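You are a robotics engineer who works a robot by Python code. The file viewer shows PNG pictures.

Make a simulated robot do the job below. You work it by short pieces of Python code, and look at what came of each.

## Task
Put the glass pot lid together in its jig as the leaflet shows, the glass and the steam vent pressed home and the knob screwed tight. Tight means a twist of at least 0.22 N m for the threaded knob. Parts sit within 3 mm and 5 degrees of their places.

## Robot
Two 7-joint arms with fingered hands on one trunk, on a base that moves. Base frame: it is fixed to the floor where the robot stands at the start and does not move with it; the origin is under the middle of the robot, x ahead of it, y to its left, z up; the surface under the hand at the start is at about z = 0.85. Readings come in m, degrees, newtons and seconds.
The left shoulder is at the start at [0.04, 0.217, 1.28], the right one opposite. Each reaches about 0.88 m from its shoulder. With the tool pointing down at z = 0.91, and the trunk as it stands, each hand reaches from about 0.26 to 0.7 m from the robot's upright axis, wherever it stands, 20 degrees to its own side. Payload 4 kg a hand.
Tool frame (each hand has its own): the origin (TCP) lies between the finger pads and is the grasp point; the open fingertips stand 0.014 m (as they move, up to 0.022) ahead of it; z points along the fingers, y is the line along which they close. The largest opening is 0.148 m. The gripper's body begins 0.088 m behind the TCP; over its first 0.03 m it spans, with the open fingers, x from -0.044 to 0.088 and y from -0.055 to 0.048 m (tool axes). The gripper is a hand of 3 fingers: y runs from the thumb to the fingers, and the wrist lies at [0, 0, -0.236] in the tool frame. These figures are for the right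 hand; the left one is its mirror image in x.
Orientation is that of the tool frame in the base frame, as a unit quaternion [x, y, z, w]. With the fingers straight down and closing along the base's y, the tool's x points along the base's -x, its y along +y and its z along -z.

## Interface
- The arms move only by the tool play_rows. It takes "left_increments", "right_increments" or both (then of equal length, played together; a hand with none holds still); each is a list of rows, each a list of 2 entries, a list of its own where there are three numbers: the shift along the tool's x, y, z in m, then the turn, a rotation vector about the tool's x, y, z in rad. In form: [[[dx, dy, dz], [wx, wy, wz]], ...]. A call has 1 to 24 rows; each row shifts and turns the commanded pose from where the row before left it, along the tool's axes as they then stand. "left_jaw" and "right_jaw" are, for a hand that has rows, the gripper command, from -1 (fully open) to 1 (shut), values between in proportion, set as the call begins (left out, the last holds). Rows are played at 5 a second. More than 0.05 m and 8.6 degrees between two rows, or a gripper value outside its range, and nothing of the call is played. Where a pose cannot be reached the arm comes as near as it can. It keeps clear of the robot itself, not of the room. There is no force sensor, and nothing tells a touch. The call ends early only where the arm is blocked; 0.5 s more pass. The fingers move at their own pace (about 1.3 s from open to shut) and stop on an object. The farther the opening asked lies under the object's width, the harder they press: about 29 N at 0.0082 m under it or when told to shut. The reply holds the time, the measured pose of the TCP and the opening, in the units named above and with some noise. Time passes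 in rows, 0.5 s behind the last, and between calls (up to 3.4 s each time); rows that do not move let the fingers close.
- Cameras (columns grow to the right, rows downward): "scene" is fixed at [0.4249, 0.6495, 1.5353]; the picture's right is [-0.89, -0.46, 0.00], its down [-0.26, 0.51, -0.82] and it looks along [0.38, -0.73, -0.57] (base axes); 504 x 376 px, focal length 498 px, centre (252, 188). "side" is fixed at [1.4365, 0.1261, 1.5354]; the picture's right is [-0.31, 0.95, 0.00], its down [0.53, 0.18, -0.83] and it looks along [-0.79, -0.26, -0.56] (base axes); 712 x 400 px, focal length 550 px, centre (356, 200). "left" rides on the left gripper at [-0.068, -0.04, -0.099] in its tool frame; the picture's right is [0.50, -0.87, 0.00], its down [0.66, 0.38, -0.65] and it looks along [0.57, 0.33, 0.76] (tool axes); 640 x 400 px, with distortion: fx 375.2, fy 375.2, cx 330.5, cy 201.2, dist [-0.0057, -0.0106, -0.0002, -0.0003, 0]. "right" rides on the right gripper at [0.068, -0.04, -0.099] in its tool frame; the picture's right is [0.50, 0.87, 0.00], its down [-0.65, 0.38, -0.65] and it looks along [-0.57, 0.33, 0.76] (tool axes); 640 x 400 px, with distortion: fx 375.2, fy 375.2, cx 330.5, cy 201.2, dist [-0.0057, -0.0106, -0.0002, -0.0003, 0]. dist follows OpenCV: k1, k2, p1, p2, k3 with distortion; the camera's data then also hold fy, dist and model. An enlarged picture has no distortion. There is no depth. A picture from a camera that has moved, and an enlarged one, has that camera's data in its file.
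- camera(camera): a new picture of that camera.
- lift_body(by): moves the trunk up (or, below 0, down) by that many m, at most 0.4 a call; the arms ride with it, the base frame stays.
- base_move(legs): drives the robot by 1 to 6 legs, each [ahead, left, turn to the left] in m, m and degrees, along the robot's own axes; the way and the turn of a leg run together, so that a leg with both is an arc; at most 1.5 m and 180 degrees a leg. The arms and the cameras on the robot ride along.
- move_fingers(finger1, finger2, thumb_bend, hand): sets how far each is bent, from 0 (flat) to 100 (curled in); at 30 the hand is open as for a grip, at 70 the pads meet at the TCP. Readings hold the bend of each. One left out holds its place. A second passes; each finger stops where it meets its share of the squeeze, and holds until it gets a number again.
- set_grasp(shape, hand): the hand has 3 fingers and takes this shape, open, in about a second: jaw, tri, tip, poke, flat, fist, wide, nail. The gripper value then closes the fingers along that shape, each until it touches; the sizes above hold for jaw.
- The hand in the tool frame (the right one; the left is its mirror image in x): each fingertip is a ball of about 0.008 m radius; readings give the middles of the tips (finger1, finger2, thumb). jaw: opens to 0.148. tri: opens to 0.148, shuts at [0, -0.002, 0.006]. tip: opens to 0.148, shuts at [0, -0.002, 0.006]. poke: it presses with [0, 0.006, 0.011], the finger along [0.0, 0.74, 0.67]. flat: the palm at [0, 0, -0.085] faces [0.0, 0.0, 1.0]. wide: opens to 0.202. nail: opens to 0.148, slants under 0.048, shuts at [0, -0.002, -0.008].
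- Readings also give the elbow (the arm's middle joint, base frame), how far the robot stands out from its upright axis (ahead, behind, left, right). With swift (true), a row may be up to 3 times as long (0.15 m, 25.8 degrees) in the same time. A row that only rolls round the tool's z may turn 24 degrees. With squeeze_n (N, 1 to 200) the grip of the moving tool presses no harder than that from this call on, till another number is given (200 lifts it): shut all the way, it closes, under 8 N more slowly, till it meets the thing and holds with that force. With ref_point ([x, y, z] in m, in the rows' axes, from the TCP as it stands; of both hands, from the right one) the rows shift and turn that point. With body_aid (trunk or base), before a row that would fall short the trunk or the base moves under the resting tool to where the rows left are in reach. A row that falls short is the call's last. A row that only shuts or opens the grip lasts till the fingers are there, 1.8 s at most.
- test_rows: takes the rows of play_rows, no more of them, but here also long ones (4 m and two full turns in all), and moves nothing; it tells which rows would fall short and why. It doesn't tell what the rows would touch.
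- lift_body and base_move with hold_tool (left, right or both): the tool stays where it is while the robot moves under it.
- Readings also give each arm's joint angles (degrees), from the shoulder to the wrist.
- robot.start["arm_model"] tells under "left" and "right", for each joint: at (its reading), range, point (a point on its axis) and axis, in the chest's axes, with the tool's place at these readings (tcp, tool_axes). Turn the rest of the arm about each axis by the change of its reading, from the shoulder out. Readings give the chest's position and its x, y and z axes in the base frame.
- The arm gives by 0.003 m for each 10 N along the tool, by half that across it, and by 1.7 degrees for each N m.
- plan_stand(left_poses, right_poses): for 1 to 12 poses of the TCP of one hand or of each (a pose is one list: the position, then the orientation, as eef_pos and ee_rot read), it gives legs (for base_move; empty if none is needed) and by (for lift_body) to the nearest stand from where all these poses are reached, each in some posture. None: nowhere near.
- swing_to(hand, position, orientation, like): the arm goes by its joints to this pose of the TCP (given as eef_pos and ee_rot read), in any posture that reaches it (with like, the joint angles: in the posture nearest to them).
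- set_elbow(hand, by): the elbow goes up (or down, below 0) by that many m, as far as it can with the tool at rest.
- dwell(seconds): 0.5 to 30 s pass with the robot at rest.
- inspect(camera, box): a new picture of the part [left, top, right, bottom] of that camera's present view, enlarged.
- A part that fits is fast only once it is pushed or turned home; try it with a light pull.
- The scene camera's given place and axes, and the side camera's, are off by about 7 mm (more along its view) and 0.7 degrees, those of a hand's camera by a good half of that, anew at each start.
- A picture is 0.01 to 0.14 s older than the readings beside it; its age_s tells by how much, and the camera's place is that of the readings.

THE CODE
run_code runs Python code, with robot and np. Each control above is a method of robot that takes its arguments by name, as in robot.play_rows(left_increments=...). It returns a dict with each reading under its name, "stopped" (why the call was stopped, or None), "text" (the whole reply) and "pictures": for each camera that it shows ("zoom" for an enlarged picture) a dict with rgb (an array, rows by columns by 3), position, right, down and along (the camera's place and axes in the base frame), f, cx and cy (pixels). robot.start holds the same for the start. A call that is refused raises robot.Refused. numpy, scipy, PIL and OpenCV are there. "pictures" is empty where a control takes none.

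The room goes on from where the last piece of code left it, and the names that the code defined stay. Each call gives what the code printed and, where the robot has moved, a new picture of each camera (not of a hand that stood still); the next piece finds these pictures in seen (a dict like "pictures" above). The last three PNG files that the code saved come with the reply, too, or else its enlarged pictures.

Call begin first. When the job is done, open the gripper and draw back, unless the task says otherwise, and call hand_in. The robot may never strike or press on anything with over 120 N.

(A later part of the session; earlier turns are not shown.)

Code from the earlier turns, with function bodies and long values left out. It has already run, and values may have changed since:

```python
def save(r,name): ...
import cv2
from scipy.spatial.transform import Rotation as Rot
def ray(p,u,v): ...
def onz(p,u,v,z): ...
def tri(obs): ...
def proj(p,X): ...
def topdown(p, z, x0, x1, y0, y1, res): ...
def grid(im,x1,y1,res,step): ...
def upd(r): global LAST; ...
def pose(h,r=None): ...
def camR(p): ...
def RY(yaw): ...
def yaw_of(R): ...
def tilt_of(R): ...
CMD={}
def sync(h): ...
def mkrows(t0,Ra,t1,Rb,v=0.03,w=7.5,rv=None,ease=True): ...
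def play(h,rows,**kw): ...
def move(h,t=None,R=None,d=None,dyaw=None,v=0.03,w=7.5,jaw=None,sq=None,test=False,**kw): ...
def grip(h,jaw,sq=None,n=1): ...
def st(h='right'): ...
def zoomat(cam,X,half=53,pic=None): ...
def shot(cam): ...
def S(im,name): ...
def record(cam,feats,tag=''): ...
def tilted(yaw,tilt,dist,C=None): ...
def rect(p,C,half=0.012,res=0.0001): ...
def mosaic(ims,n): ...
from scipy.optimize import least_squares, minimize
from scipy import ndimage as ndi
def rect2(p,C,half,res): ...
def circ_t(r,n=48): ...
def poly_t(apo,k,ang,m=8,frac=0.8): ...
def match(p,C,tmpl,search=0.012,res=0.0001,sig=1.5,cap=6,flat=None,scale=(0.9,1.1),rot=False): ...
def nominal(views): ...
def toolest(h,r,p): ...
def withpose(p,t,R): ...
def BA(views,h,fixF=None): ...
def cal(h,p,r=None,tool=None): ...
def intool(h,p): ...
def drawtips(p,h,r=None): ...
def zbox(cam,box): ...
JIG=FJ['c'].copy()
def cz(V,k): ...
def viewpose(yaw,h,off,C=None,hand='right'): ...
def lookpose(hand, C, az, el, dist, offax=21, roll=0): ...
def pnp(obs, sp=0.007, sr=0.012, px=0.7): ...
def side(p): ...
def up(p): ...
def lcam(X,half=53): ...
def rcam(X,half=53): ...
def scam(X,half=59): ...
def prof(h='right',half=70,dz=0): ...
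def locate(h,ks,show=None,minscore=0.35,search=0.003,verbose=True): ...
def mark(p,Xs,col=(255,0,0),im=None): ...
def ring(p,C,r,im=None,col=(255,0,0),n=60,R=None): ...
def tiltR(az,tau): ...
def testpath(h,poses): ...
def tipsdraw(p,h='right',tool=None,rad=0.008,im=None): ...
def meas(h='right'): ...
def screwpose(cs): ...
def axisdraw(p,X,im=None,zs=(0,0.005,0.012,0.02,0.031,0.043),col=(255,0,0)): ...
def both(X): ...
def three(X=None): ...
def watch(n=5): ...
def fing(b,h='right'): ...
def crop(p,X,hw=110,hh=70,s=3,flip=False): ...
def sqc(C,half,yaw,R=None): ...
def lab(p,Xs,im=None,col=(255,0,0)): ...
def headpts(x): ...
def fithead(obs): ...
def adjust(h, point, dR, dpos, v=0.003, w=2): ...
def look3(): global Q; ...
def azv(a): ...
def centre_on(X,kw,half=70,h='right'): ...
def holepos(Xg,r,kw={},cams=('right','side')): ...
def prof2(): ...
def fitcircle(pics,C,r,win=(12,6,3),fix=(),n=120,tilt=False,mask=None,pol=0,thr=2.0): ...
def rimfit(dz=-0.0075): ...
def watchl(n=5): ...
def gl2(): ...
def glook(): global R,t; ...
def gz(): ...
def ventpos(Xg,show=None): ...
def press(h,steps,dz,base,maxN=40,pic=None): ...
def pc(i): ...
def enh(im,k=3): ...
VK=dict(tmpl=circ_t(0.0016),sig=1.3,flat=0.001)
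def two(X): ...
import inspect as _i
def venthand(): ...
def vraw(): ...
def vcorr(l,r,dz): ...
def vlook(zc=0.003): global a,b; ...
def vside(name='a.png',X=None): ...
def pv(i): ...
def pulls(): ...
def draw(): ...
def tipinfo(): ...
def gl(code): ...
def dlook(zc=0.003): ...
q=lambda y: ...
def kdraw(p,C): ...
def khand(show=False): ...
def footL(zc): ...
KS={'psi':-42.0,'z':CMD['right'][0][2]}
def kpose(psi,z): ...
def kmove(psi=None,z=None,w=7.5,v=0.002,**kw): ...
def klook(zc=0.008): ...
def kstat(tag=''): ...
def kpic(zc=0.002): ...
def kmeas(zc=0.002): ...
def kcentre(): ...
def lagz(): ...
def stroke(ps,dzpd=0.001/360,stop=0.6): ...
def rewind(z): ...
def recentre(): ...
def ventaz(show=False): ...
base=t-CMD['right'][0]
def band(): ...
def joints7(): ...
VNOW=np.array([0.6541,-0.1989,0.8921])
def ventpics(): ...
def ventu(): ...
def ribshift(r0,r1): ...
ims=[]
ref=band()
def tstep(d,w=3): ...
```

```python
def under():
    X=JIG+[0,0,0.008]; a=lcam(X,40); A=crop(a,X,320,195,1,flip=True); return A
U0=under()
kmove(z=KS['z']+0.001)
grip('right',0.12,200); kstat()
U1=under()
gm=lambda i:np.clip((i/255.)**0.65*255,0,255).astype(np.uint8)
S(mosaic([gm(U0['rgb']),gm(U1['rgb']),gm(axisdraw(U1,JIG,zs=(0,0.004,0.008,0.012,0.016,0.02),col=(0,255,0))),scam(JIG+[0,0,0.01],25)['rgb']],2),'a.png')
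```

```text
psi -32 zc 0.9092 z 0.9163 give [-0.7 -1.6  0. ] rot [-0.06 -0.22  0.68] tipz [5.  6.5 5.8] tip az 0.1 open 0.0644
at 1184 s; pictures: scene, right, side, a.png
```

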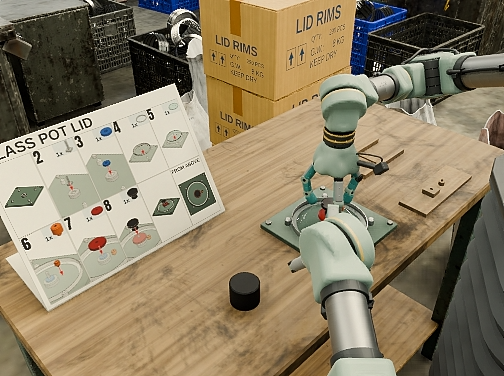

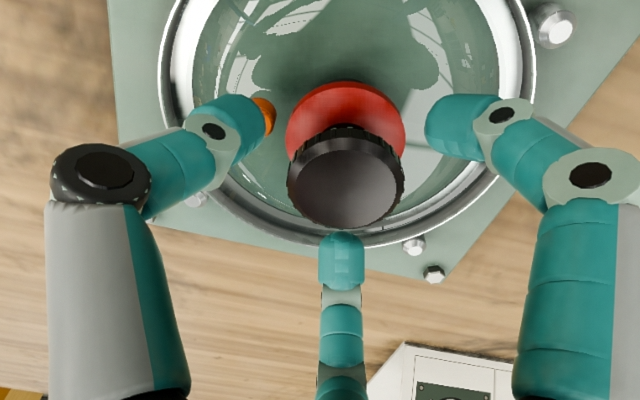

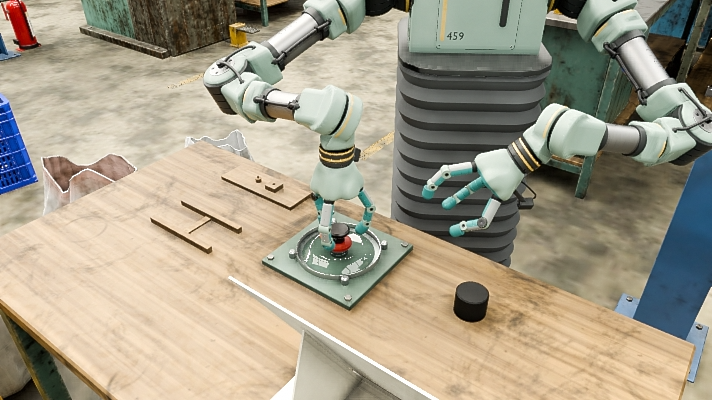

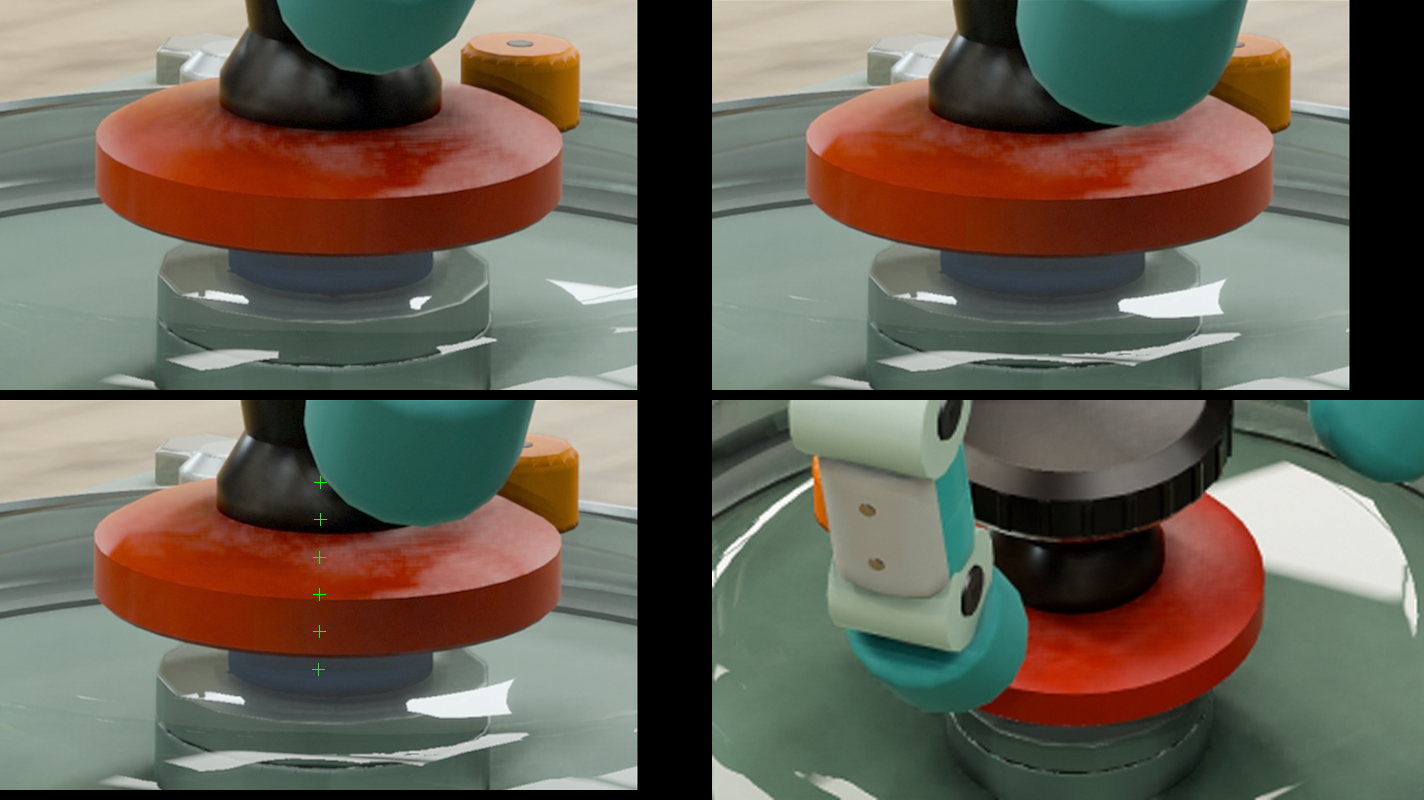

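```python
def regrip(p=288,push=0.0015):
    global base,ref
    kmove(p+8,w=12); kmove(p)
    recentre(); e,zz,k=kcentre()
    t,R=meas('right'); base=t-CMD['right'][0]; print('base',base*1000); kstat('free')
    grip('right',0.44,200); kmove(z=KS['z']-0.002); grip('right',0.53,200); kstat('grip')
    kmove(z=KS['z']-push); kstat('push'); ref=band()
regrip()
L0=lagz(); ims=[enh(ref,1.5)[40:260]]; print(ventu())
for i in range(14):
    rs=tstep(15)
    if lagz()>L0+0.45 or abs(rs[0])>8: break
S(mosaic([np.clip((i_/255.)**0.6*255,0,255).astype(np.uint8) for i_ in ims[-6:]],2),'a.png')
```

```text
circle [ 0.6651 -0.1641  0.9196  0.0179] tilt [0. 0.] n 108 med res 0.79
  knob top in tool [ 1.05  0.07 -4.93] base [-0.28  1.02  4.93]
circle [ 0.6641 -0.1636  0.9208  0.0179] tilt [0. 0.] n 83 med res 0.66
  knob top in tool [ 0.57 -1.99 -3.92] base [-2.08 -0.08  3.91]
base [-2.1944 -1.5416  5.896 ]
free psi 288 zc 0.9113 z 0.9172 give [ 0.3  0.3 -0. ] rot [-0.07 -0.09  0.23] tipz [5.  6.5 5.8] tip az 0.1 open 0.0655
grip psi 288 zc 0.9093 z 0.917 give [0.9 0.8 1.8] rot [-0.07 -0.09  0.23] tipz [4.1 3.4 3.6] tip az 0.3 open 0.0432
push psi 288 zc 0.9078 z 0.9169 give [0.9 1.  3.2] rot [-0.07 -0.09  0.23] tipz [4.1 3.4 3.6] tip az 0.3 open 0.0432
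(350, 357)
 psi 273 zc 0.9078 z 0.9169 give [0.8 0.8 3.2] rot [0.08 0.08 0.4 ] tipz [4.1 2.4 3.6] tip az 0.3 open 0.0433
     ribs (-3, -1, 0.84) vent (349, 357)
 psi 258 zc 0.9078 z 0.9168 give [0.6 1.  3.1] rot [-0.06  0.25  0.55] tipz [4.1 2.4 3.6] tip az 0.3 open 0.0433
     ribs (-3, 1, 0.84) vent (342, 357)
 psi 243 zc 0.9077 z 0.9167 give [0.3 1.2 3.1] rot [-0.02  0.26  0.6 ] tipz [4.1 2.4 3.6] tip az 0.3 open 0.0433
     ribs (-3, 2, 0.89) vent (333, 356)
 psi 228 zc 0.9077 z 0.9163 give [-1.2  0.3  2.7] rot [0.1  0.05 0.41] tipz [4.1 3.8 3.6] tip az 0.1 open 0.0433
     ribs (-2, 2, 0.87) vent (330, 356)
 psi 213 zc 0.9076 z 0.9162 give [-1.3  0.4  2.7] rot [0.08 0.14 0.72] tipz [4.1 3.8 3.6] tip az 0.1 open 0.0433
     ribs (-1, 3, 0.9) vent (326, 356)
at 1204 s; pictures: scene, right, side, a.png
```

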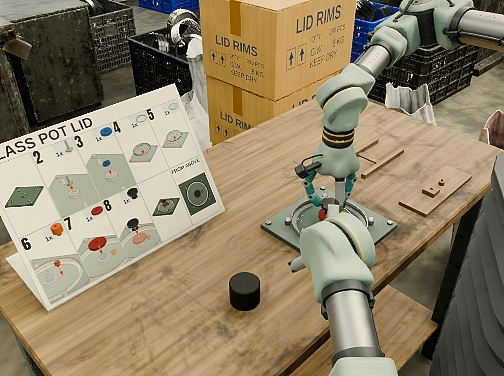

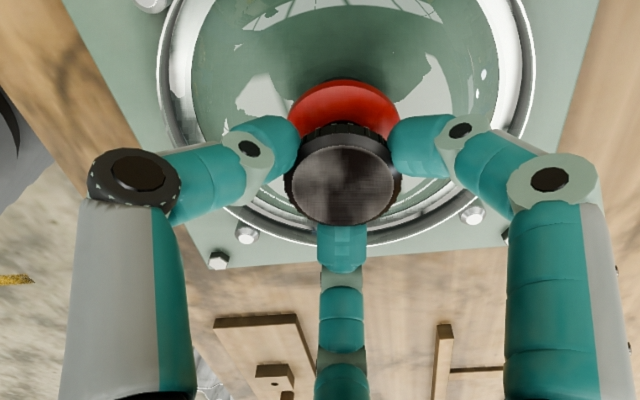

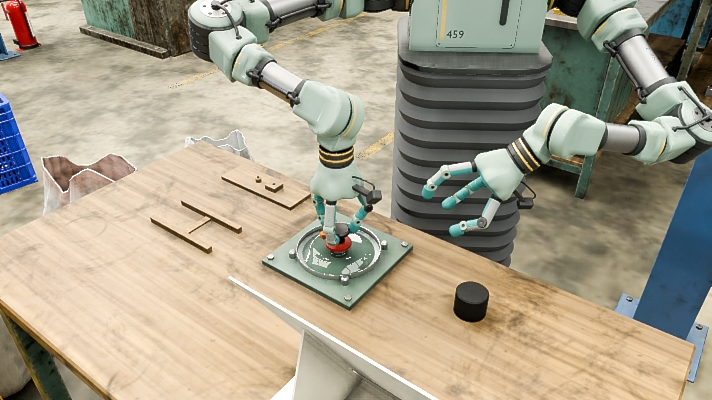

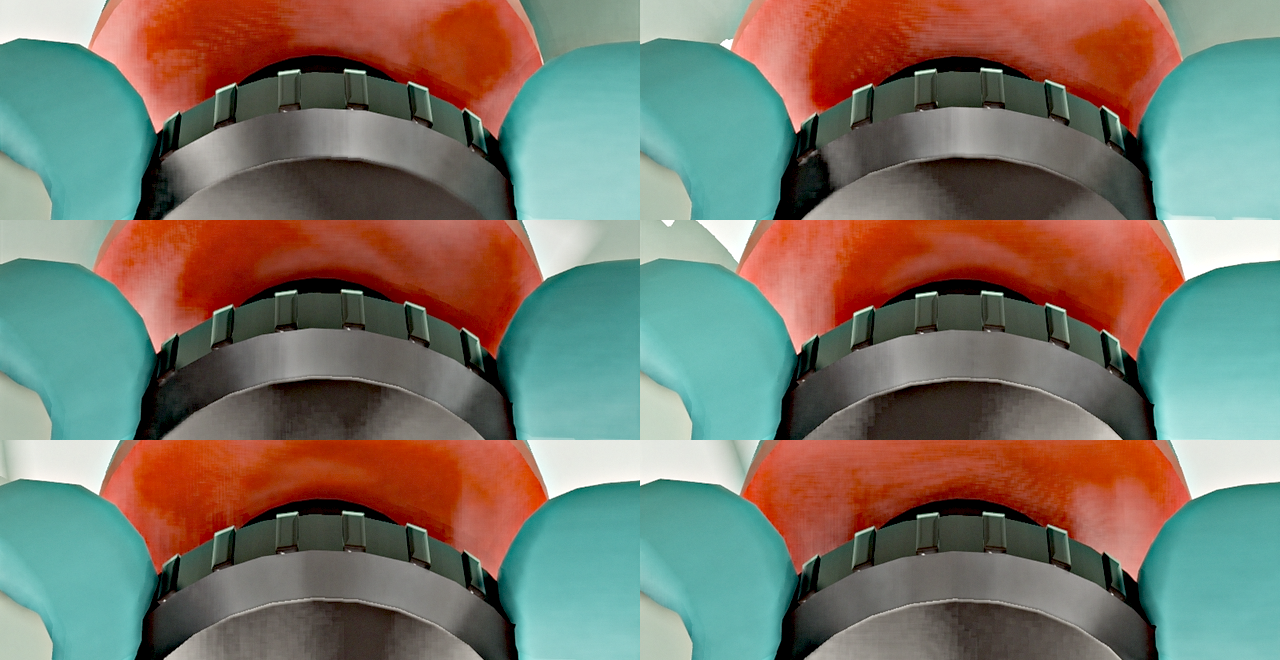

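```python
for i in range(17):
    if KS['psi']<-30: break
    rs=tstep(15)
    if lagz()>1.1 or abs(rs[0])>8: break
S(mosaic([np.clip((i_/255.)**0.6*255,0,255).astype(np.uint8) for i_ in ims[-6:]],2),'a.png')
```

```text
psi 198 zc 0.9076 z 0.9162 give [-1.5  0.7  2.7] rot [0.08 0.24 0.53] tipz [4.1 3.8 3.6] tip az 0.1 open 0.0433
     ribs (-2, 3, 0.89) vent (316, 356)
 psi 183 zc 0.9075 z 0.9167 give [-1.5  0.6  3.3] rot [0.11 0.35 0.67] tipz [4.1 3.8 3.6] tip az 0.1 open 0.0433
     ribs (-3, 3, 0.82) vent (319, 357)
 psi 168 zc 0.9075 z 0.9166 give [-1.4  0.8  3.2] rot [-0.2   0.25  0.52] tipz [4.1 3.8 3.6] tip az 0.1 open 0.0433
     ribs (-3, 2, 0.79) vent (347, 356)
 psi 153 zc 0.9075 z 0.9166 give [-1.4  1.   3.2] rot [-0.06  0.25  0.51] tipz [4.1 3.8 3.6] tip az 0.1 open 0.0433
     ribs (-3, 3, 0.81) vent (349, 356)
 psi 138 zc 0.9074 z 0.9164 give [-0.3  2.6  3.1] rot [-0.07  0.15  0.53] tipz [4.1 3.8 3.6] tip az 0.1 open 0.0433
     ribs (-3, 2, 0.82) vent (319, 357)
 psi 123 zc 0.9074 z 0.9164 give [-0.1  2.7  3.1] rot [-0.1   0.05  0.79] tipz [4.1 3.8 3.6] tip az 0.1 open 0.0433
     ribs (-4, 1, 0.75) vent (346, 356)
 psi 108 zc 0.9073 z 0.9164 give [0.2 2.8 3.2] rot [-0.03  0.16  0.64] tipz [4.1 3.8 3.6] tip az 0.1 open 0.0433
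     ribs (-4, 1, 0.78) vent (347, 356)
 psi 93 zc 0.9073 z 0.9174 give [0.9 1.6 4.2] rot [-0.17  0.32  0.89] tipz [4.6 3.5 3.6] tip az -0.4 open 0.0433
     ribs (-6, 0, 0.69) vent (332, 356)
 psi 78 zc 0.9073 z 0.9174 give [1.2 1.5 4.2] rot [0.02 0.16 0.72] tipz [4.6 3.5 3.6] tip az -0.4 open 0.0433
     ribs (-7, 0, 0.66) vent (332, 352)
 psi 63 zc 0.9072 z 0.9172 give [0.4 2.1 4.1] rot [-0.06  0.1   0.91] tipz [3.5 3.  3.6] tip az -0.8 open 0.0438
     ribs (-15, -5, 0.49) vent (325, 353)
at 1218 s; pictures: scene, right, side, a.png
```

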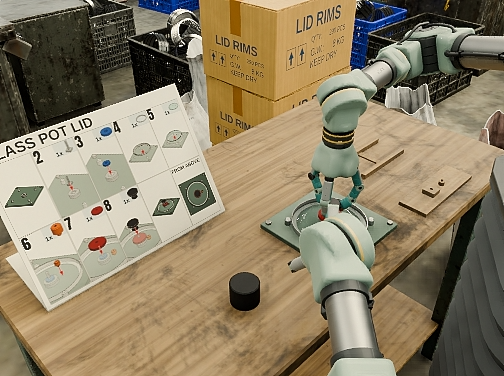

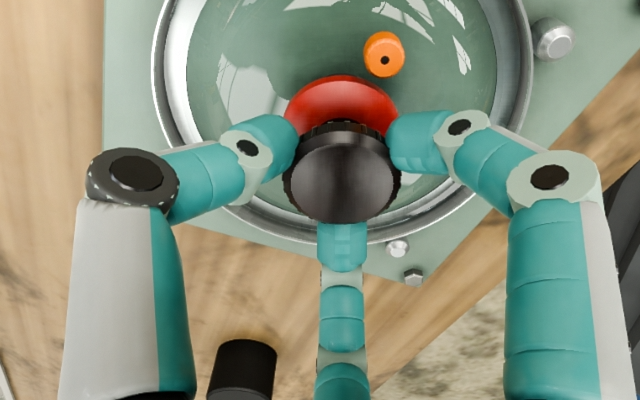

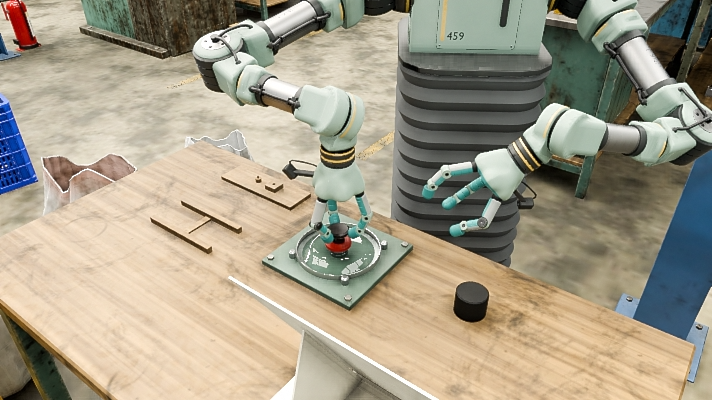

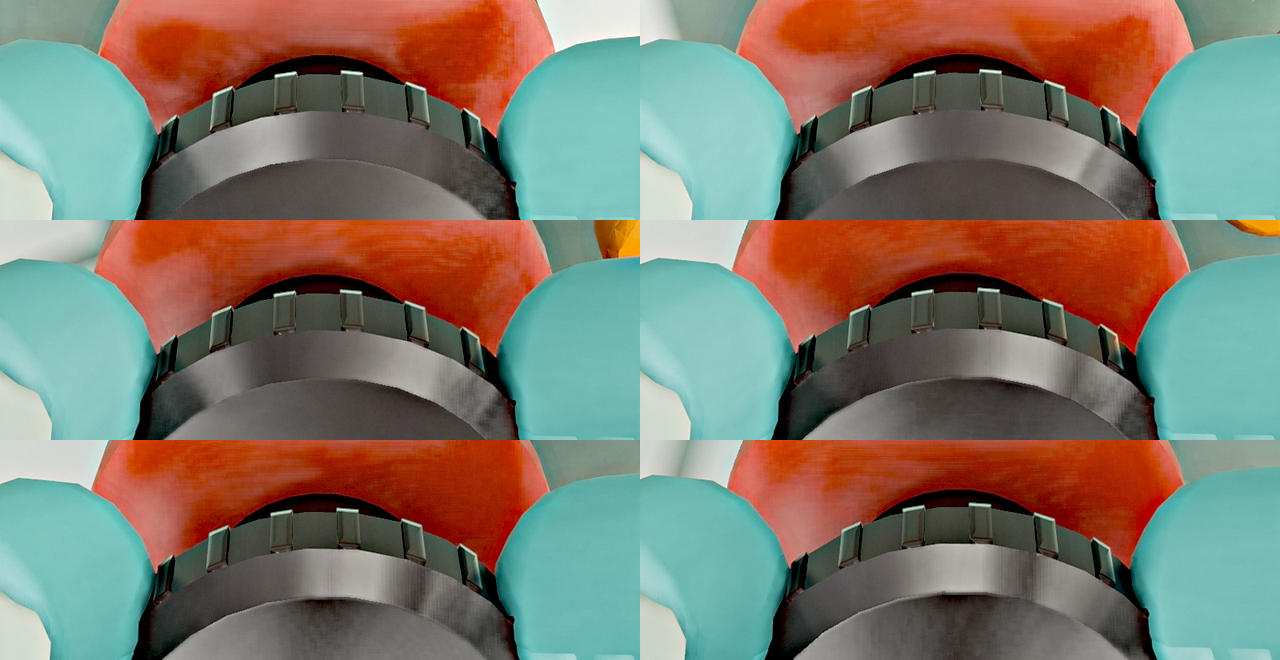

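```python
def ventr():
    z=rcam(VNOW,70); m=match(z,VNOW,search=0.005,**VK); d=m['X']-JIG
    return round(float(np.degrees(np.arctan2(d[1],d[0]))%360),1),round(float(np.hypot(d[0],d[1])*1000),1)
print(ventr())
ims=[]; ref=band()
for i in range(4):
    rs=tstep(5,w=2); print('     vent az',ventr())
    if lagz()>1.4: break
S(mosaic([np.clip((i_/255.)**0.6*255,0,255).astype(np.uint8) for i_ in ims[-6:]],2),'a.png')
```

```text
(251.0, 37.3)
 psi 58 zc 0.9072 z 0.9172 give [0.6 1.9 4.1] rot [-0.06  0.1   0.82] tipz [3.5 3.4 3.6] tip az -0.7 open 0.0433
     ribs (3, 1, 0.85) vent (316, 353)
     vent az (249.9, 37.2)
 psi 53 zc 0.9072 z 0.9172 give [0.8 1.9 4.1] rot [-0.05  0.36  1.  ] tipz [3.5 3.4 3.6] tip az -0.7 open 0.0433
     ribs (3, 1, 0.88) vent (320, 352)
     vent az (249.9, 36.8)
 psi 48 zc 0.9072 z 0.9172 give [0.8 1.8 4.1] rot [ 0.   -0.    0.93] tipz [3.5 4.6 3.6] tip az -0.7 open 0.0435
     ribs (1, 2, 0.87) vent (345, 353)
     vent az (250.2, 37.5)
 psi 43 zc 0.9072 z 0.9161 give [0.3 1.3 3. ] rot [0.11 0.04 0.94] tipz [3.5 4.6 3.6] tip az -0.7 open 0.0435
     ribs (1, 2, 0.87) vent (337, 353)
     vent az (249.7, 37.7)
at 1222 s; pictures: scene, right, side, a.png
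```

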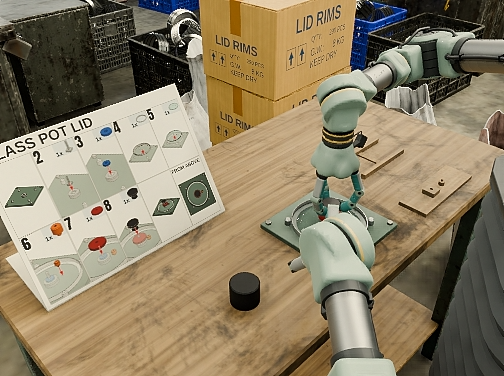

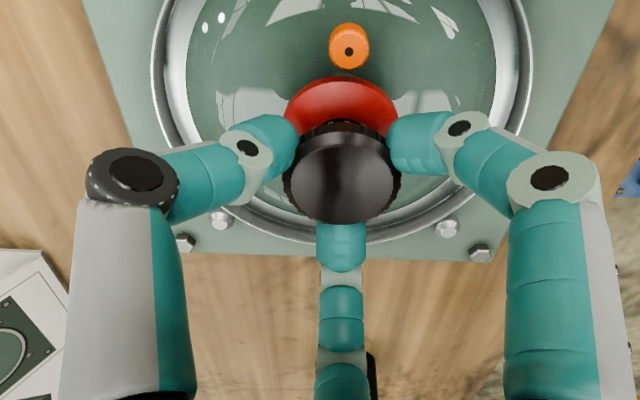

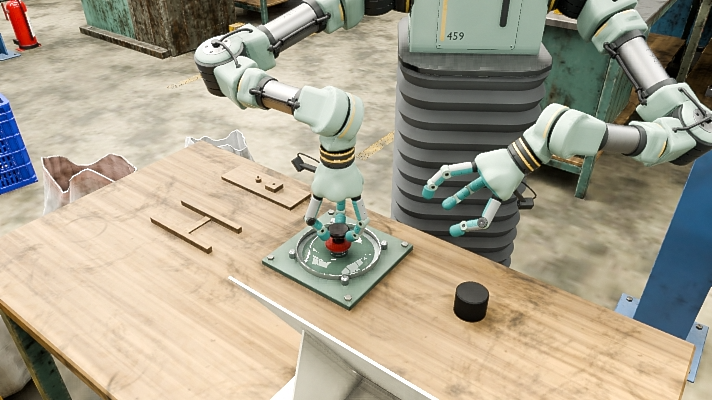

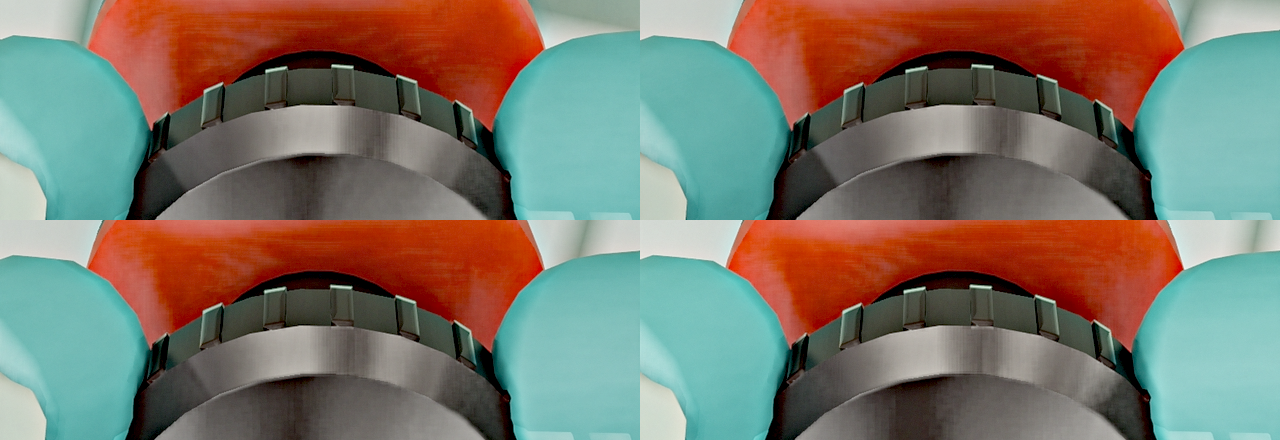

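```python
ims=[]
for i in range(9):
    rs=tstep(8,w=2)
    try: print('     vent az',ventr())
    except Exception as ex: print(ex)
    if lagz()>1.45 or abs(rs[0])>14: break
S(mosaic([np.clip((i_/255.)**0.6*255,0,255).astype(np.uint8) for i_ in ims[-6:]],2),'a.png')
```

```text
psi 35 zc 0.9071 z 0.9161 give [0.5 1.2 3.1] rot [0.11 0.03 1.11] tipz [3.5 4.6 3.6] tip az -0.7 open 0.0435
     ribs (0, 2, 0.87) vent (338, 356)
     vent az (249.3, 38.0)
 psi 27 zc 0.9071 z 0.9161 give [0.7 1.2 3.1] rot [0.08 0.14 0.88] tipz [3.5 3.2 3.2] tip az -0.8 open 0.0435
     ribs (-2, 1, 0.85) vent (340, 356)
     vent az (248.2, 37.7)
 psi 19 zc 0.9071 z 0.9164 give [2.1 1.3 3.4] rot [-0.04  0.23  1.39] tipz [2.3 3.7 4.1] tip az -0.1 open 0.0435
     ribs (0, 2, 0.86) vent (320, 359)
     vent az (248.9, 37.7)
 psi 11 zc 0.9071 z 0.9162 give [2.  1.1 3.2] rot [-0.09 -0.24  1.4 ] tipz [2.3 3.7 4.2] tip az 0.4 open 0.0435
     ribs (-1, 4, 0.84) vent (344, 359)
     vent az (248.3, 37.3)
 psi 3 zc 0.907 z 0.9163 give [2.  0.9 3.4] rot [-0.11 -0.23  1.01] tipz [2.3 3.7 4.2] tip az 0.4 open 0.0436
     ribs (-3, 4, 0.86) vent (345, 363)
     vent az (248.0, 36.8)
 psi -5 zc 0.907 z 0.9163 give [2.2 0.8 3.4] rot [-0.01 -0.11  1.1 ] tipz [2.3 3.7 4.2] tip az 0.4 open 0.0432
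     ribs (-4, 3, 0.75) vent (342, 367)
     vent az (246.6, 37.0)
 psi -13 zc 0.907 z 0.9161 give [0.9 0.9 3.2] rot [-0.15 -0.33  1.41] tipz [2.6 3.7 4.2] tip az -0.8 open 0.0432
     ribs (-5, 3, 0.73) vent (330, 370)
     vent az (244.3, 37.6)
 psi -21 zc 0.907 z 0.916 give [0.9 0.7 3.1] rot [-0.18 -0.32  0.85] tipz [3.1 3.7 4.2] tip az -0.2 open 0.0435
     ribs (-7, 4, 0.78) vent (344, 384)
     vent az (253.1, 34.9)
 psi -29 zc 0.907 z 0.916 give [0.9 0.4 3.1] rot [-0.23 -0.41  1.23] tipz [2.8 4.3 4.2] tip az -0.8 open 0.0435
     ribs (-9, 5, 0.71) vent (341, 388)
     vent az (251.4, 38.9)
at 1233 s; pictures: scene, right, side, a.png
```

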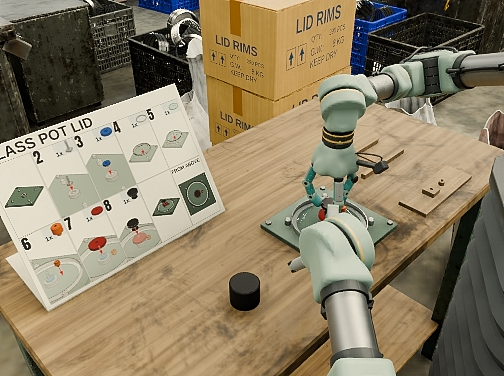

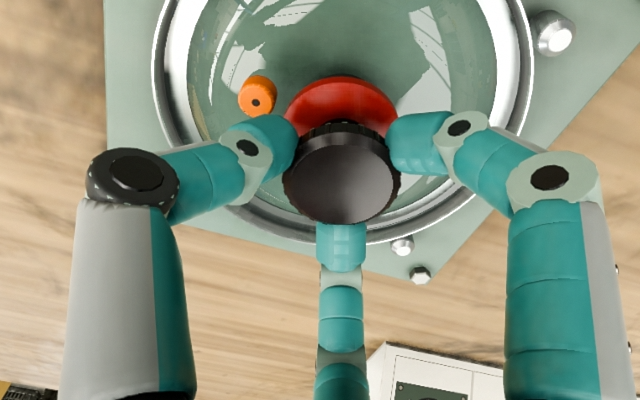

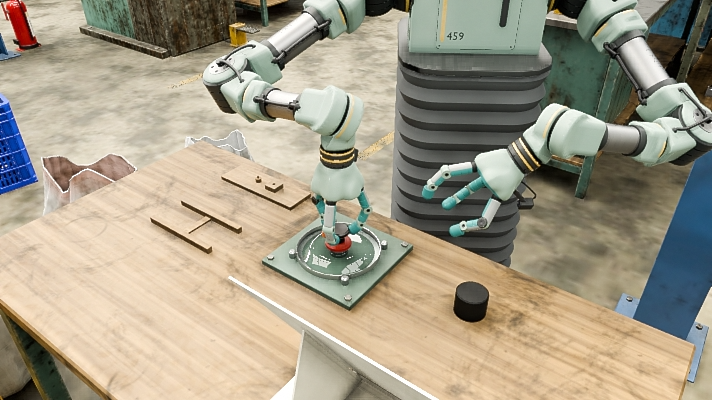

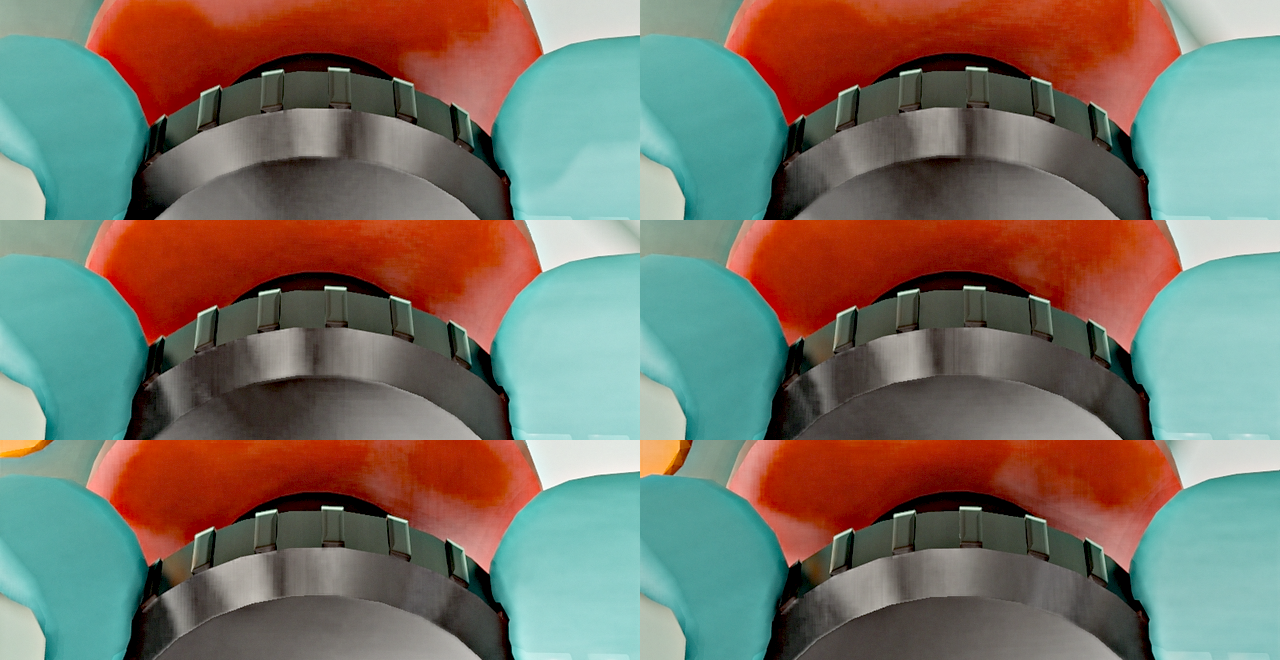

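```python
VAZ=[241.0]
def vpos(az): return JIG*[1,1,0]+0.037*np.array([np.cos(np.radians(az)),np.sin(np.radians(az)),0])+[0,0,0.8921]
def ventr(show=False):
    X=vpos(VAZ[0]); z=rcam(X,70); im=z['rgb'].astype(float)
    org=(im[...,0]>150)&(im[...,1]>0.4*im[...,0])&(im[...,1]<0.75*im[...,0])&(im[...,2]<0.5*im[...,0])
    f=ndi.binary_fill_holes(ndi.binary_closing(org,iterations=2)); hole=ndi.binary_opening(f&(im[...,0]<120),iterations=3)
    lab,n=ndi.label(hole)
    if n==0: return None
    k=np.argmax(ndi.sum(hole,lab,range(1,n+1)))+1; v,u=ndi.center_of_mass(lab==k)
    d=onz(z,u,v,0.8921)-JIG; az=float(np.degrees(np.arctan2(d[1],d[0]))%360)
    if abs(az-VAZ[0])<15: VAZ[0]=az
    return round(az,1),round(float(np.hypot(d[0],d[1])*1000),1)
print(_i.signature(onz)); print(ventr())
ims=[]
for i in range(8):
    rs=tstep(-8,w=2); print('     vent az',ventr())
    if VAZ[0]>252.5: break
```

```text
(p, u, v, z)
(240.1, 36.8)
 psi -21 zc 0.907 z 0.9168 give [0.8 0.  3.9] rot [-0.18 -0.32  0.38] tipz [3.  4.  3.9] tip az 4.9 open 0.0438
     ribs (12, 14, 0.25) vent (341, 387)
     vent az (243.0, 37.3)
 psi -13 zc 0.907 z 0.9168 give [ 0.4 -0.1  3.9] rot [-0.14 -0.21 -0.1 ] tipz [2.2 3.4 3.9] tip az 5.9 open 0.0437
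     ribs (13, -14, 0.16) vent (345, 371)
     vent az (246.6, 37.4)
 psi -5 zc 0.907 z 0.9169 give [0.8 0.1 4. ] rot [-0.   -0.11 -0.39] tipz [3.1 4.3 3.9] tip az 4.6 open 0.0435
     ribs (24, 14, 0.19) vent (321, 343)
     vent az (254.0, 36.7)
at 1237 s; pictures: scene, right, side, 2586_zoom.png, 2588_zoom.png, 2590_zoom.png
```

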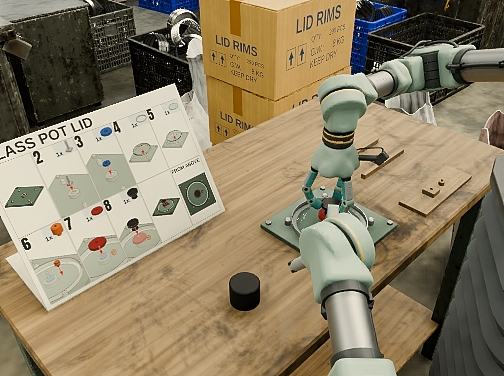

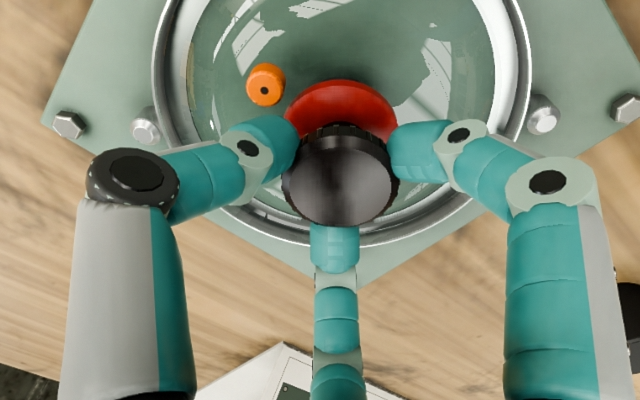

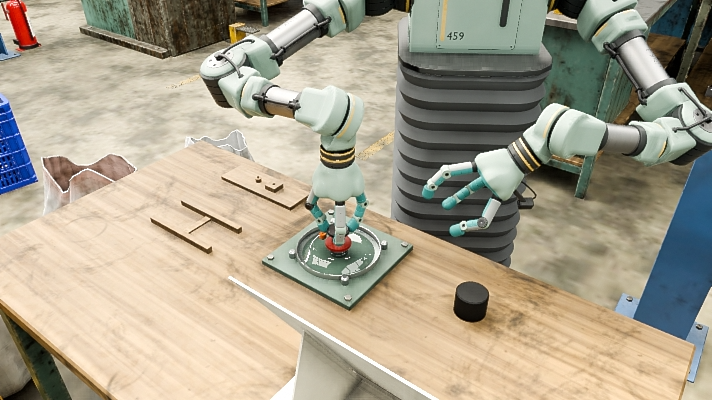

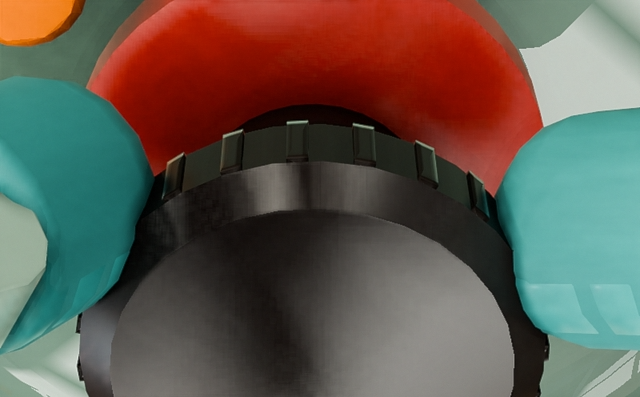

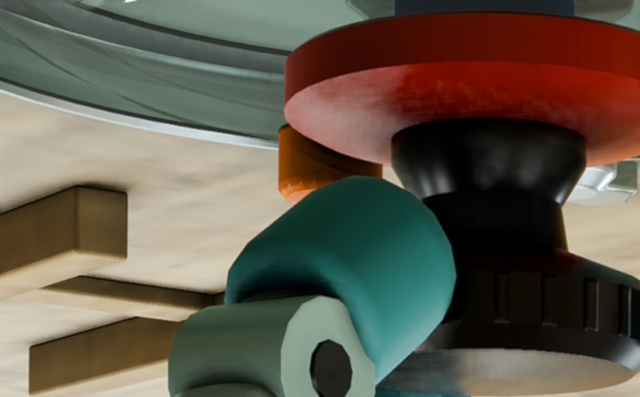

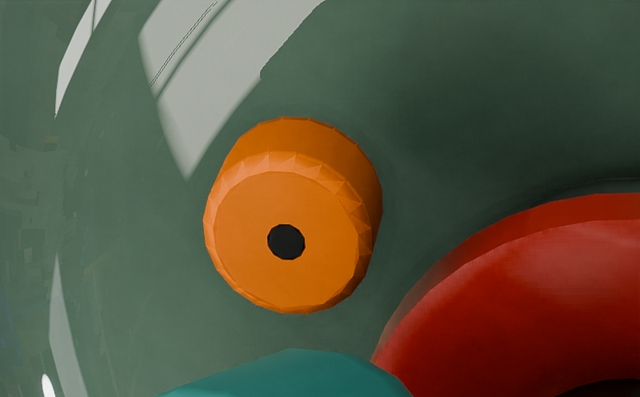

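```python
LOG=[]
def tstep(d,w=2):
    kmove(KS['psi']-d,z=KS['z']-0.001/360*d,w=w)
    t,R=pose('right'); F=np.array(LAST['right_fingertips'])*1000
    az=np.degrees(np.arctan2(F[:,1]-F[:,1].mean(),F[:,0]-F[:,0].mean()))
    b_=band(); ims.append(b_); v=ventr()
    LOG.append([KS['psi'],lagz(),float(np.mean(az-[30,150,-90])),VAZ[0]])
    print('psi',KS['psi'],'lag',round(lagz(),2),'tip az',round(LOG[-1][2],1),'give',((t-CMD['right'][0]-base)*1000).round(1),'vent',v,'open',LAST['right_opening'])
ims=[]
for i in range(6):
    tstep(-8)
    if VAZ[0]>282: break
S(mosaic([np.clip((enh(i_,1.5)[40:260]/255.)**0.6*255,0,255).astype(np.uint8) for i_ in ims[-6:]],2),'a.png')
```

```text
psi 3 lag -0.48 tip az 1.3 give [0.4 0.4 2.4] vent (253.5, 36.9) open 0.0437
psi 11 lag -0.33 tip az -0.9 give [0.4 0.5 2.4] vent (254.1, 37.3) open 0.0436
psi 19 lag -0.24 tip az -0.5 give [0.5 0.9 2.4] vent (255.2, 38.2) open 0.0431
psi 27 lag -0.29 tip az -1.2 give [0.5 1.2 2.3] vent (255.0, 37.4) open 0.0431
psi 35 lag -0.09 tip az -0.8 give [1.5 1.8 3.6] vent (257.9, 37.2) open 0.0431
psi 43 lag -0.08 tip az -0.8 give [1.4 1.9 3.4] vent (257.1, 36.7) open 0.0431
at 1244 s; pictures: scene, right, side, a.png
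```

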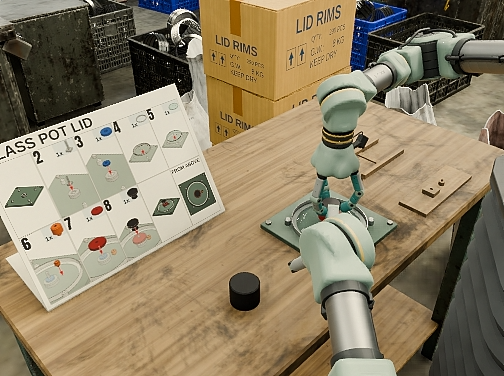

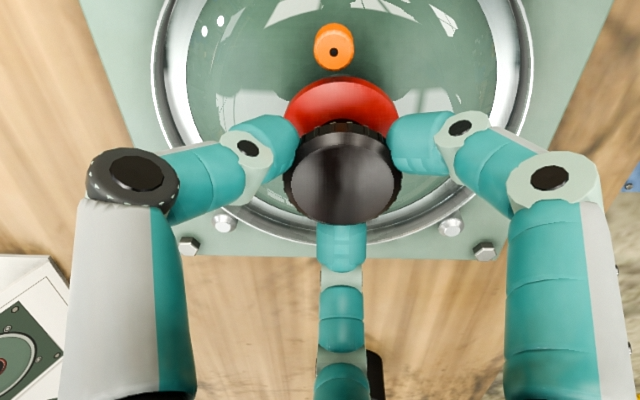

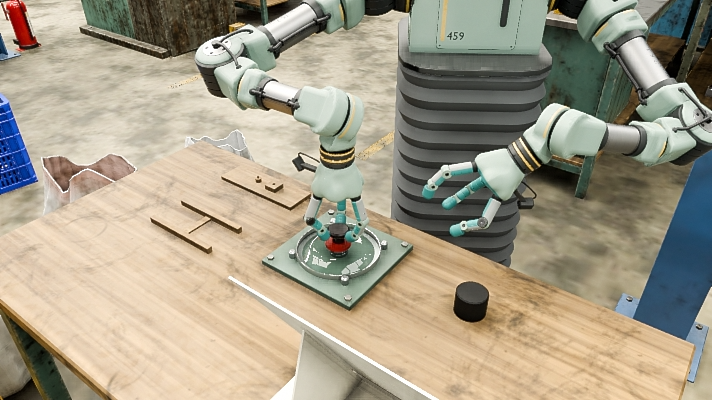

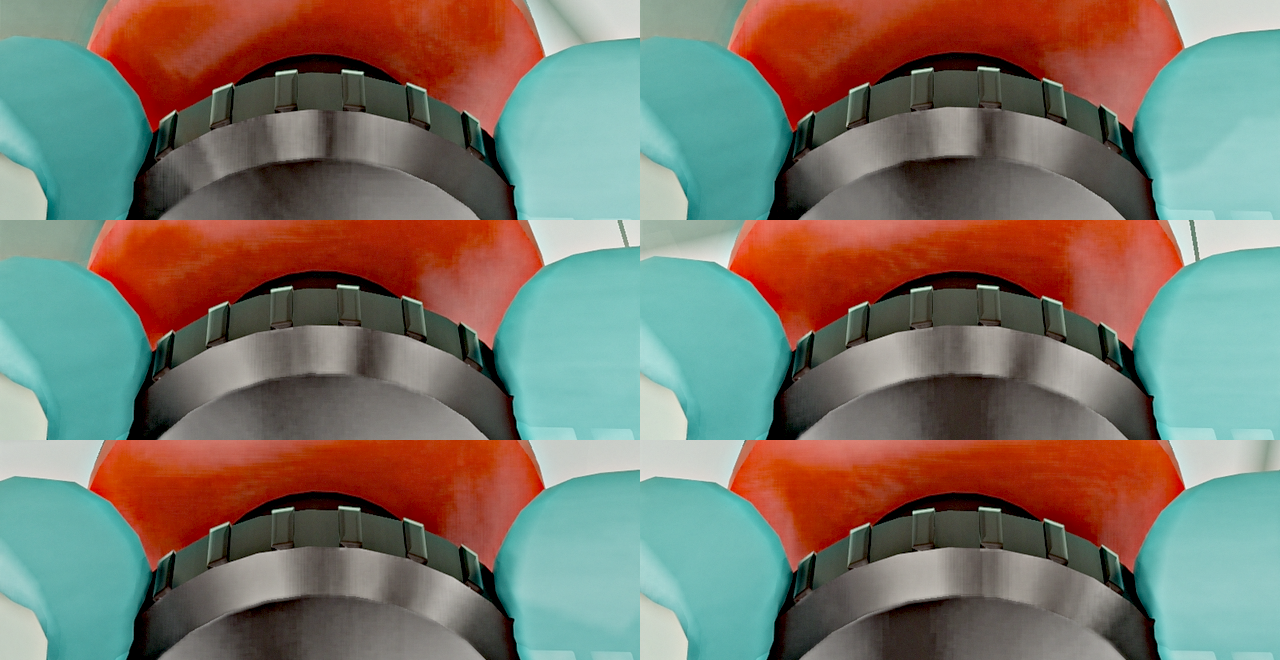

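```python
kmove(125,z=KS['z']+0.0002,w=4); kstat(); print(ventu())
kmove(105,w=4); kstat(); print(ventu())
kmove(z=KS['z']+0.0025)
grip('right',0.12,200)
regrip(165,push=0.0015)   # former state A (psi=-29) now lies at psi=31
ims=[]
kmove(135,w=4); kstat(); kmove(105,w=4); kstat(); print(ventu())
VAZ[0]=256
for i in range(3): tstep(9)
```

```text
psi 125 zc 0.9074 z 0.9147 give [-0.9  1.3  1.4] rot [ 0.11  0.2  -0.28] tipz [3.6 3.3 3.9] tip az -0.8 open 0.0431
(321, 332)
 psi 105 zc 0.9074 z 0.916 give [-0.6  2.7  2.7] rot [0.05 0.25 0.94] tipz [4.2 3.2 3.9] tip az -3.1 open 0.0431
(300, 332)
circle [ 0.6658 -0.1642  0.9202  0.0179] tilt [0. 0.] n 106 med res 0.23
  knob top in tool [-0.53  0.66 -3.04] base [-0.68 -0.5   3.04]
circle [ 0.6665 -0.1637  0.9203  0.0179] tilt [0. 0.] n 95 med res 1.02
  knob top in tool [ 0.08 -0.77 -3.39] base [0.28 0.73 3.39]
base [-1.0819 -0.0462  6.8234]
free psi 165 zc 0.9101 z 0.9175 give [-0.2 -0.1  0.6] rot [-0.1   0.13  0.52] tipz [4.6 6.3 5.9] tip az 0.1 open 0.0653
grip psi 165 zc 0.9081 z 0.9158 give [ 0.8 -0.2  0.9] rot [-0.1   0.13  0.41] tipz [4.9 5.  5.1] tip az 1.0 open 0.0407
push psi 165 zc 0.9066 z 0.9154 give [-0.5  0.4  2. ] rot [-0.1   0.13  0.52] tipz [4.9 5.  5.1] tip az 1.0 open 0.0407
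 psi 135 zc 0.9066 z 0.9152 give [-0.2  0.6  1.8] rot [-0.02  0.26  0.69] tipz [5.  4.6 5.1] tip az -1.9 open 0.0407
 psi 105 zc 0.9066 z 0.9151 give [-0.1  0.5  1.7] rot [-0.2   0.3   0.69] tipz [4.5 5.4 5.1] tip az -0.9 open 0.0407
(328, 338)
psi 96 lag 0.49 tip az 0.4 give [-0.1  0.2  1.8] vent (255.4, 37.0) open 0.0407
psi 87 lag 0.73 tip az 0.4 give [0.1 0.2 2. ] vent (253.8, 36.9) open 0.0405
psi 78 lag 0.97 tip az 0.4 give [0.1 0.2 2.2] vent (253.5, 36.8) open 0.0405
at 1269 s; pictures: scene, right, side, 2650_zoom.png, 2652_zoom.png, 2654_zoom.png
```

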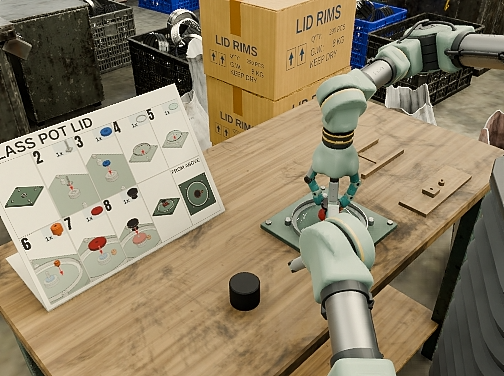

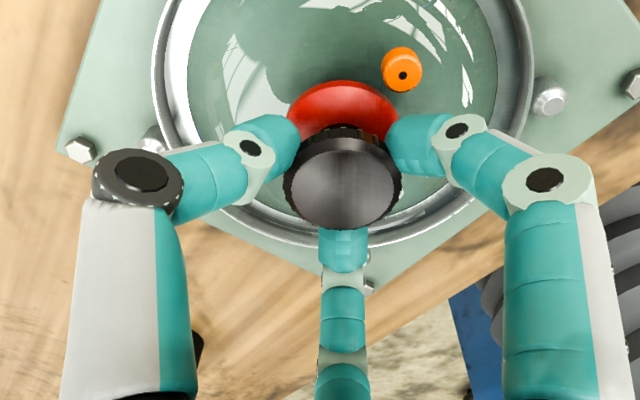

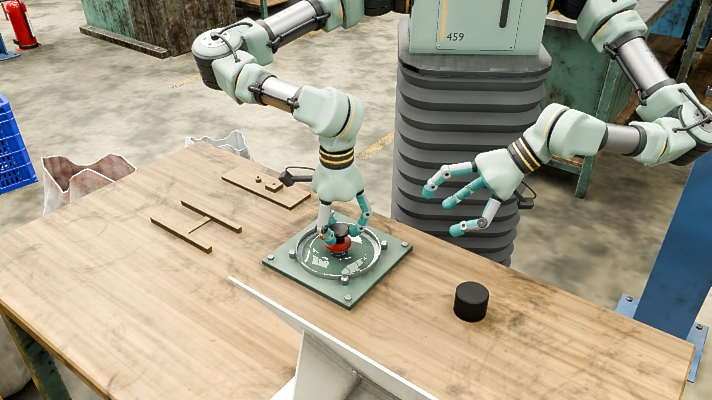

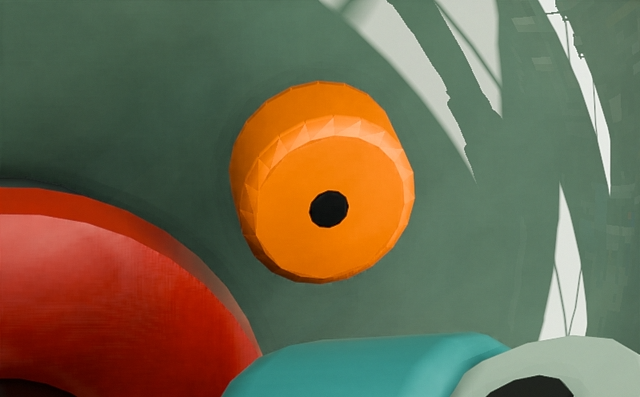

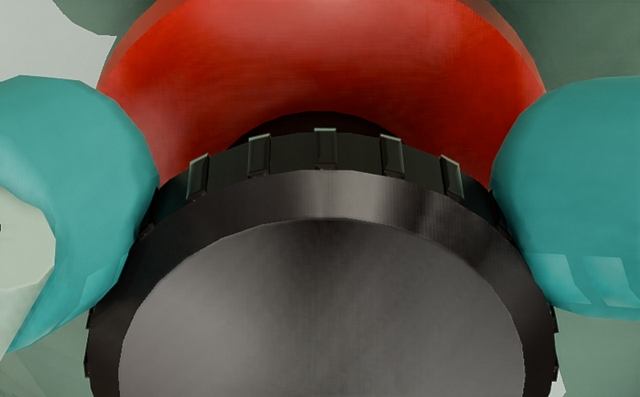

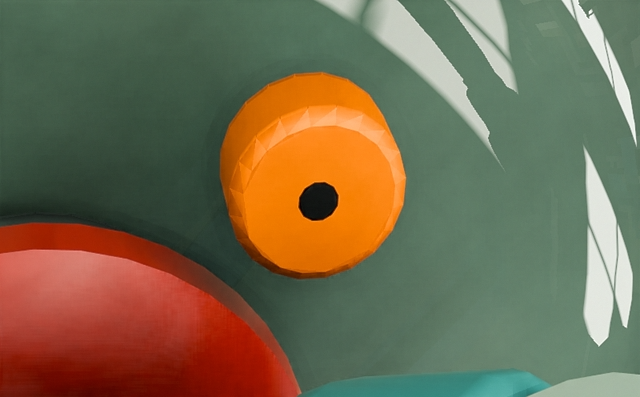

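```python
for i in range(8):
    tstep(8)
    if VAZ[0]<242: break
def camreg(p0,p1,show=None):
    # small 6-dof motion of the right hand between two pictures, from the static scene
    g0=cv2.cvtColor(p0['rgb'],cv2.COLOR_RGB2GRAY); g1=cv2.cvtColor(p1['rgb'],cv2.COLOR_RGB2GRAY)
    H,W=g0.shape; mask=np.full((H,W),255,np.uint8)
    cv2.circle(mask,(342,95),200,0,-1); mask[135:,45:200]=0; mask[135:,495:640]=0; mask[200:,300:385]=0; mask[330:]=0
    pts=cv2.goodFeaturesToTrack(g0,300,0.005,6,mask=mask,blockSize=5)
    nrm=lambda g:np.clip(128+(g.astype(np.float32)-ndi.gaussian_filter(g.astype(np.float32),8))*2,0,255).astype(np.uint8)
    q,ok,_=cv2.calcOpticalFlowPyrLK(nrm(g0),nrm(g1),pts,None,winSize=(15,15),maxLevel=2)
    pts=pts[ok[:,0]==1,0]; q=q[ok[:,0]==1,0]
    X=[]
    for u,v in pts:
        Y=onz(p0,u,v,0.8625); d=Rot.from_euler('z',18.1,degrees=True).apply(Y-JIG)
        X.append(Y if max(abs(d[0]),abs(d[1]))<0.102 else onz(p0,u,v,0.8505))
    X=np.array(X); keep=np.linalg.norm(X[:,:2]-JIG[:2],axis=1)<0.3; X=X[keep]; q=q[keep]; pts=pts[keep]
    t=p0['tool'][0]; u0=proj(p0,X)
    def res(x): return (proj(p0,Rot.from_rotvec(x[:3]).inv().apply(X-t-x[3:])+t)-u0-(q-pts)).ravel()
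    o=least_squares(res,np.zeros(6),loss='cauchy',f_scale=0.2,x_scale=1e-3)
    print('n',len(X),'rot deg',np.degrees(o.x[:3]).round(3),'shift mm',(o.x[3:]*1000).round(2),'med res',np.median(np.abs(o.fun)).round(2))
    return o.x
rs_=lambda:cal('right',shot('right'))
pa=rs_(); upd(robot.dwell(seconds=1.0)); pb=rs_(); camreg(pa,pb)
```

```text
psi 70 lag 0.88 tip az 0.4 give [0.1 0.2 2.1] vent (253.0, 37.2) open 0.0405
psi 62 lag 0.83 tip az 0.4 give [ 0.  -0.   2.2] vent (252.9, 37.3) open 0.0405
psi 54 lag 1.03 tip az 0.4 give [ 0.2 -0.1  2.2] vent (251.2, 37.6) open 0.0406
psi 46 lag 0.77 tip az 0.4 give [ 0.2 -0.1  2.2] vent (250.5, 37.2) open 0.0406
psi 38 lag 0.64 tip az 0.4 give [ 0.4 -0.3  2.3] vent (249.4, 37.3) open 0.0406
psi 30 lag 0.74 tip az 0.4 give [ 0.4 -0.2  2.2] vent (249.0, 37.6) open 0.0406
psi 22 lag 0.73 tip az -0.0 give [ 0.7 -1.   1.5] vent (249.3, 37.5) open 0.0405
psi 14 lag 1.06 tip az -0.4 give [ 0.6 -1.   1.5] vent (247.0, 37.8) open 0.0408
n 49 rot deg [ 0.063  0.05  -0.33 ] shift mm [-0.01 -0.    0.01] med res 0.11
at 1279 s; pictures: scene, right, side, 2683_zoom.png, 2685_zoom.png, 2687_zoom.png
```

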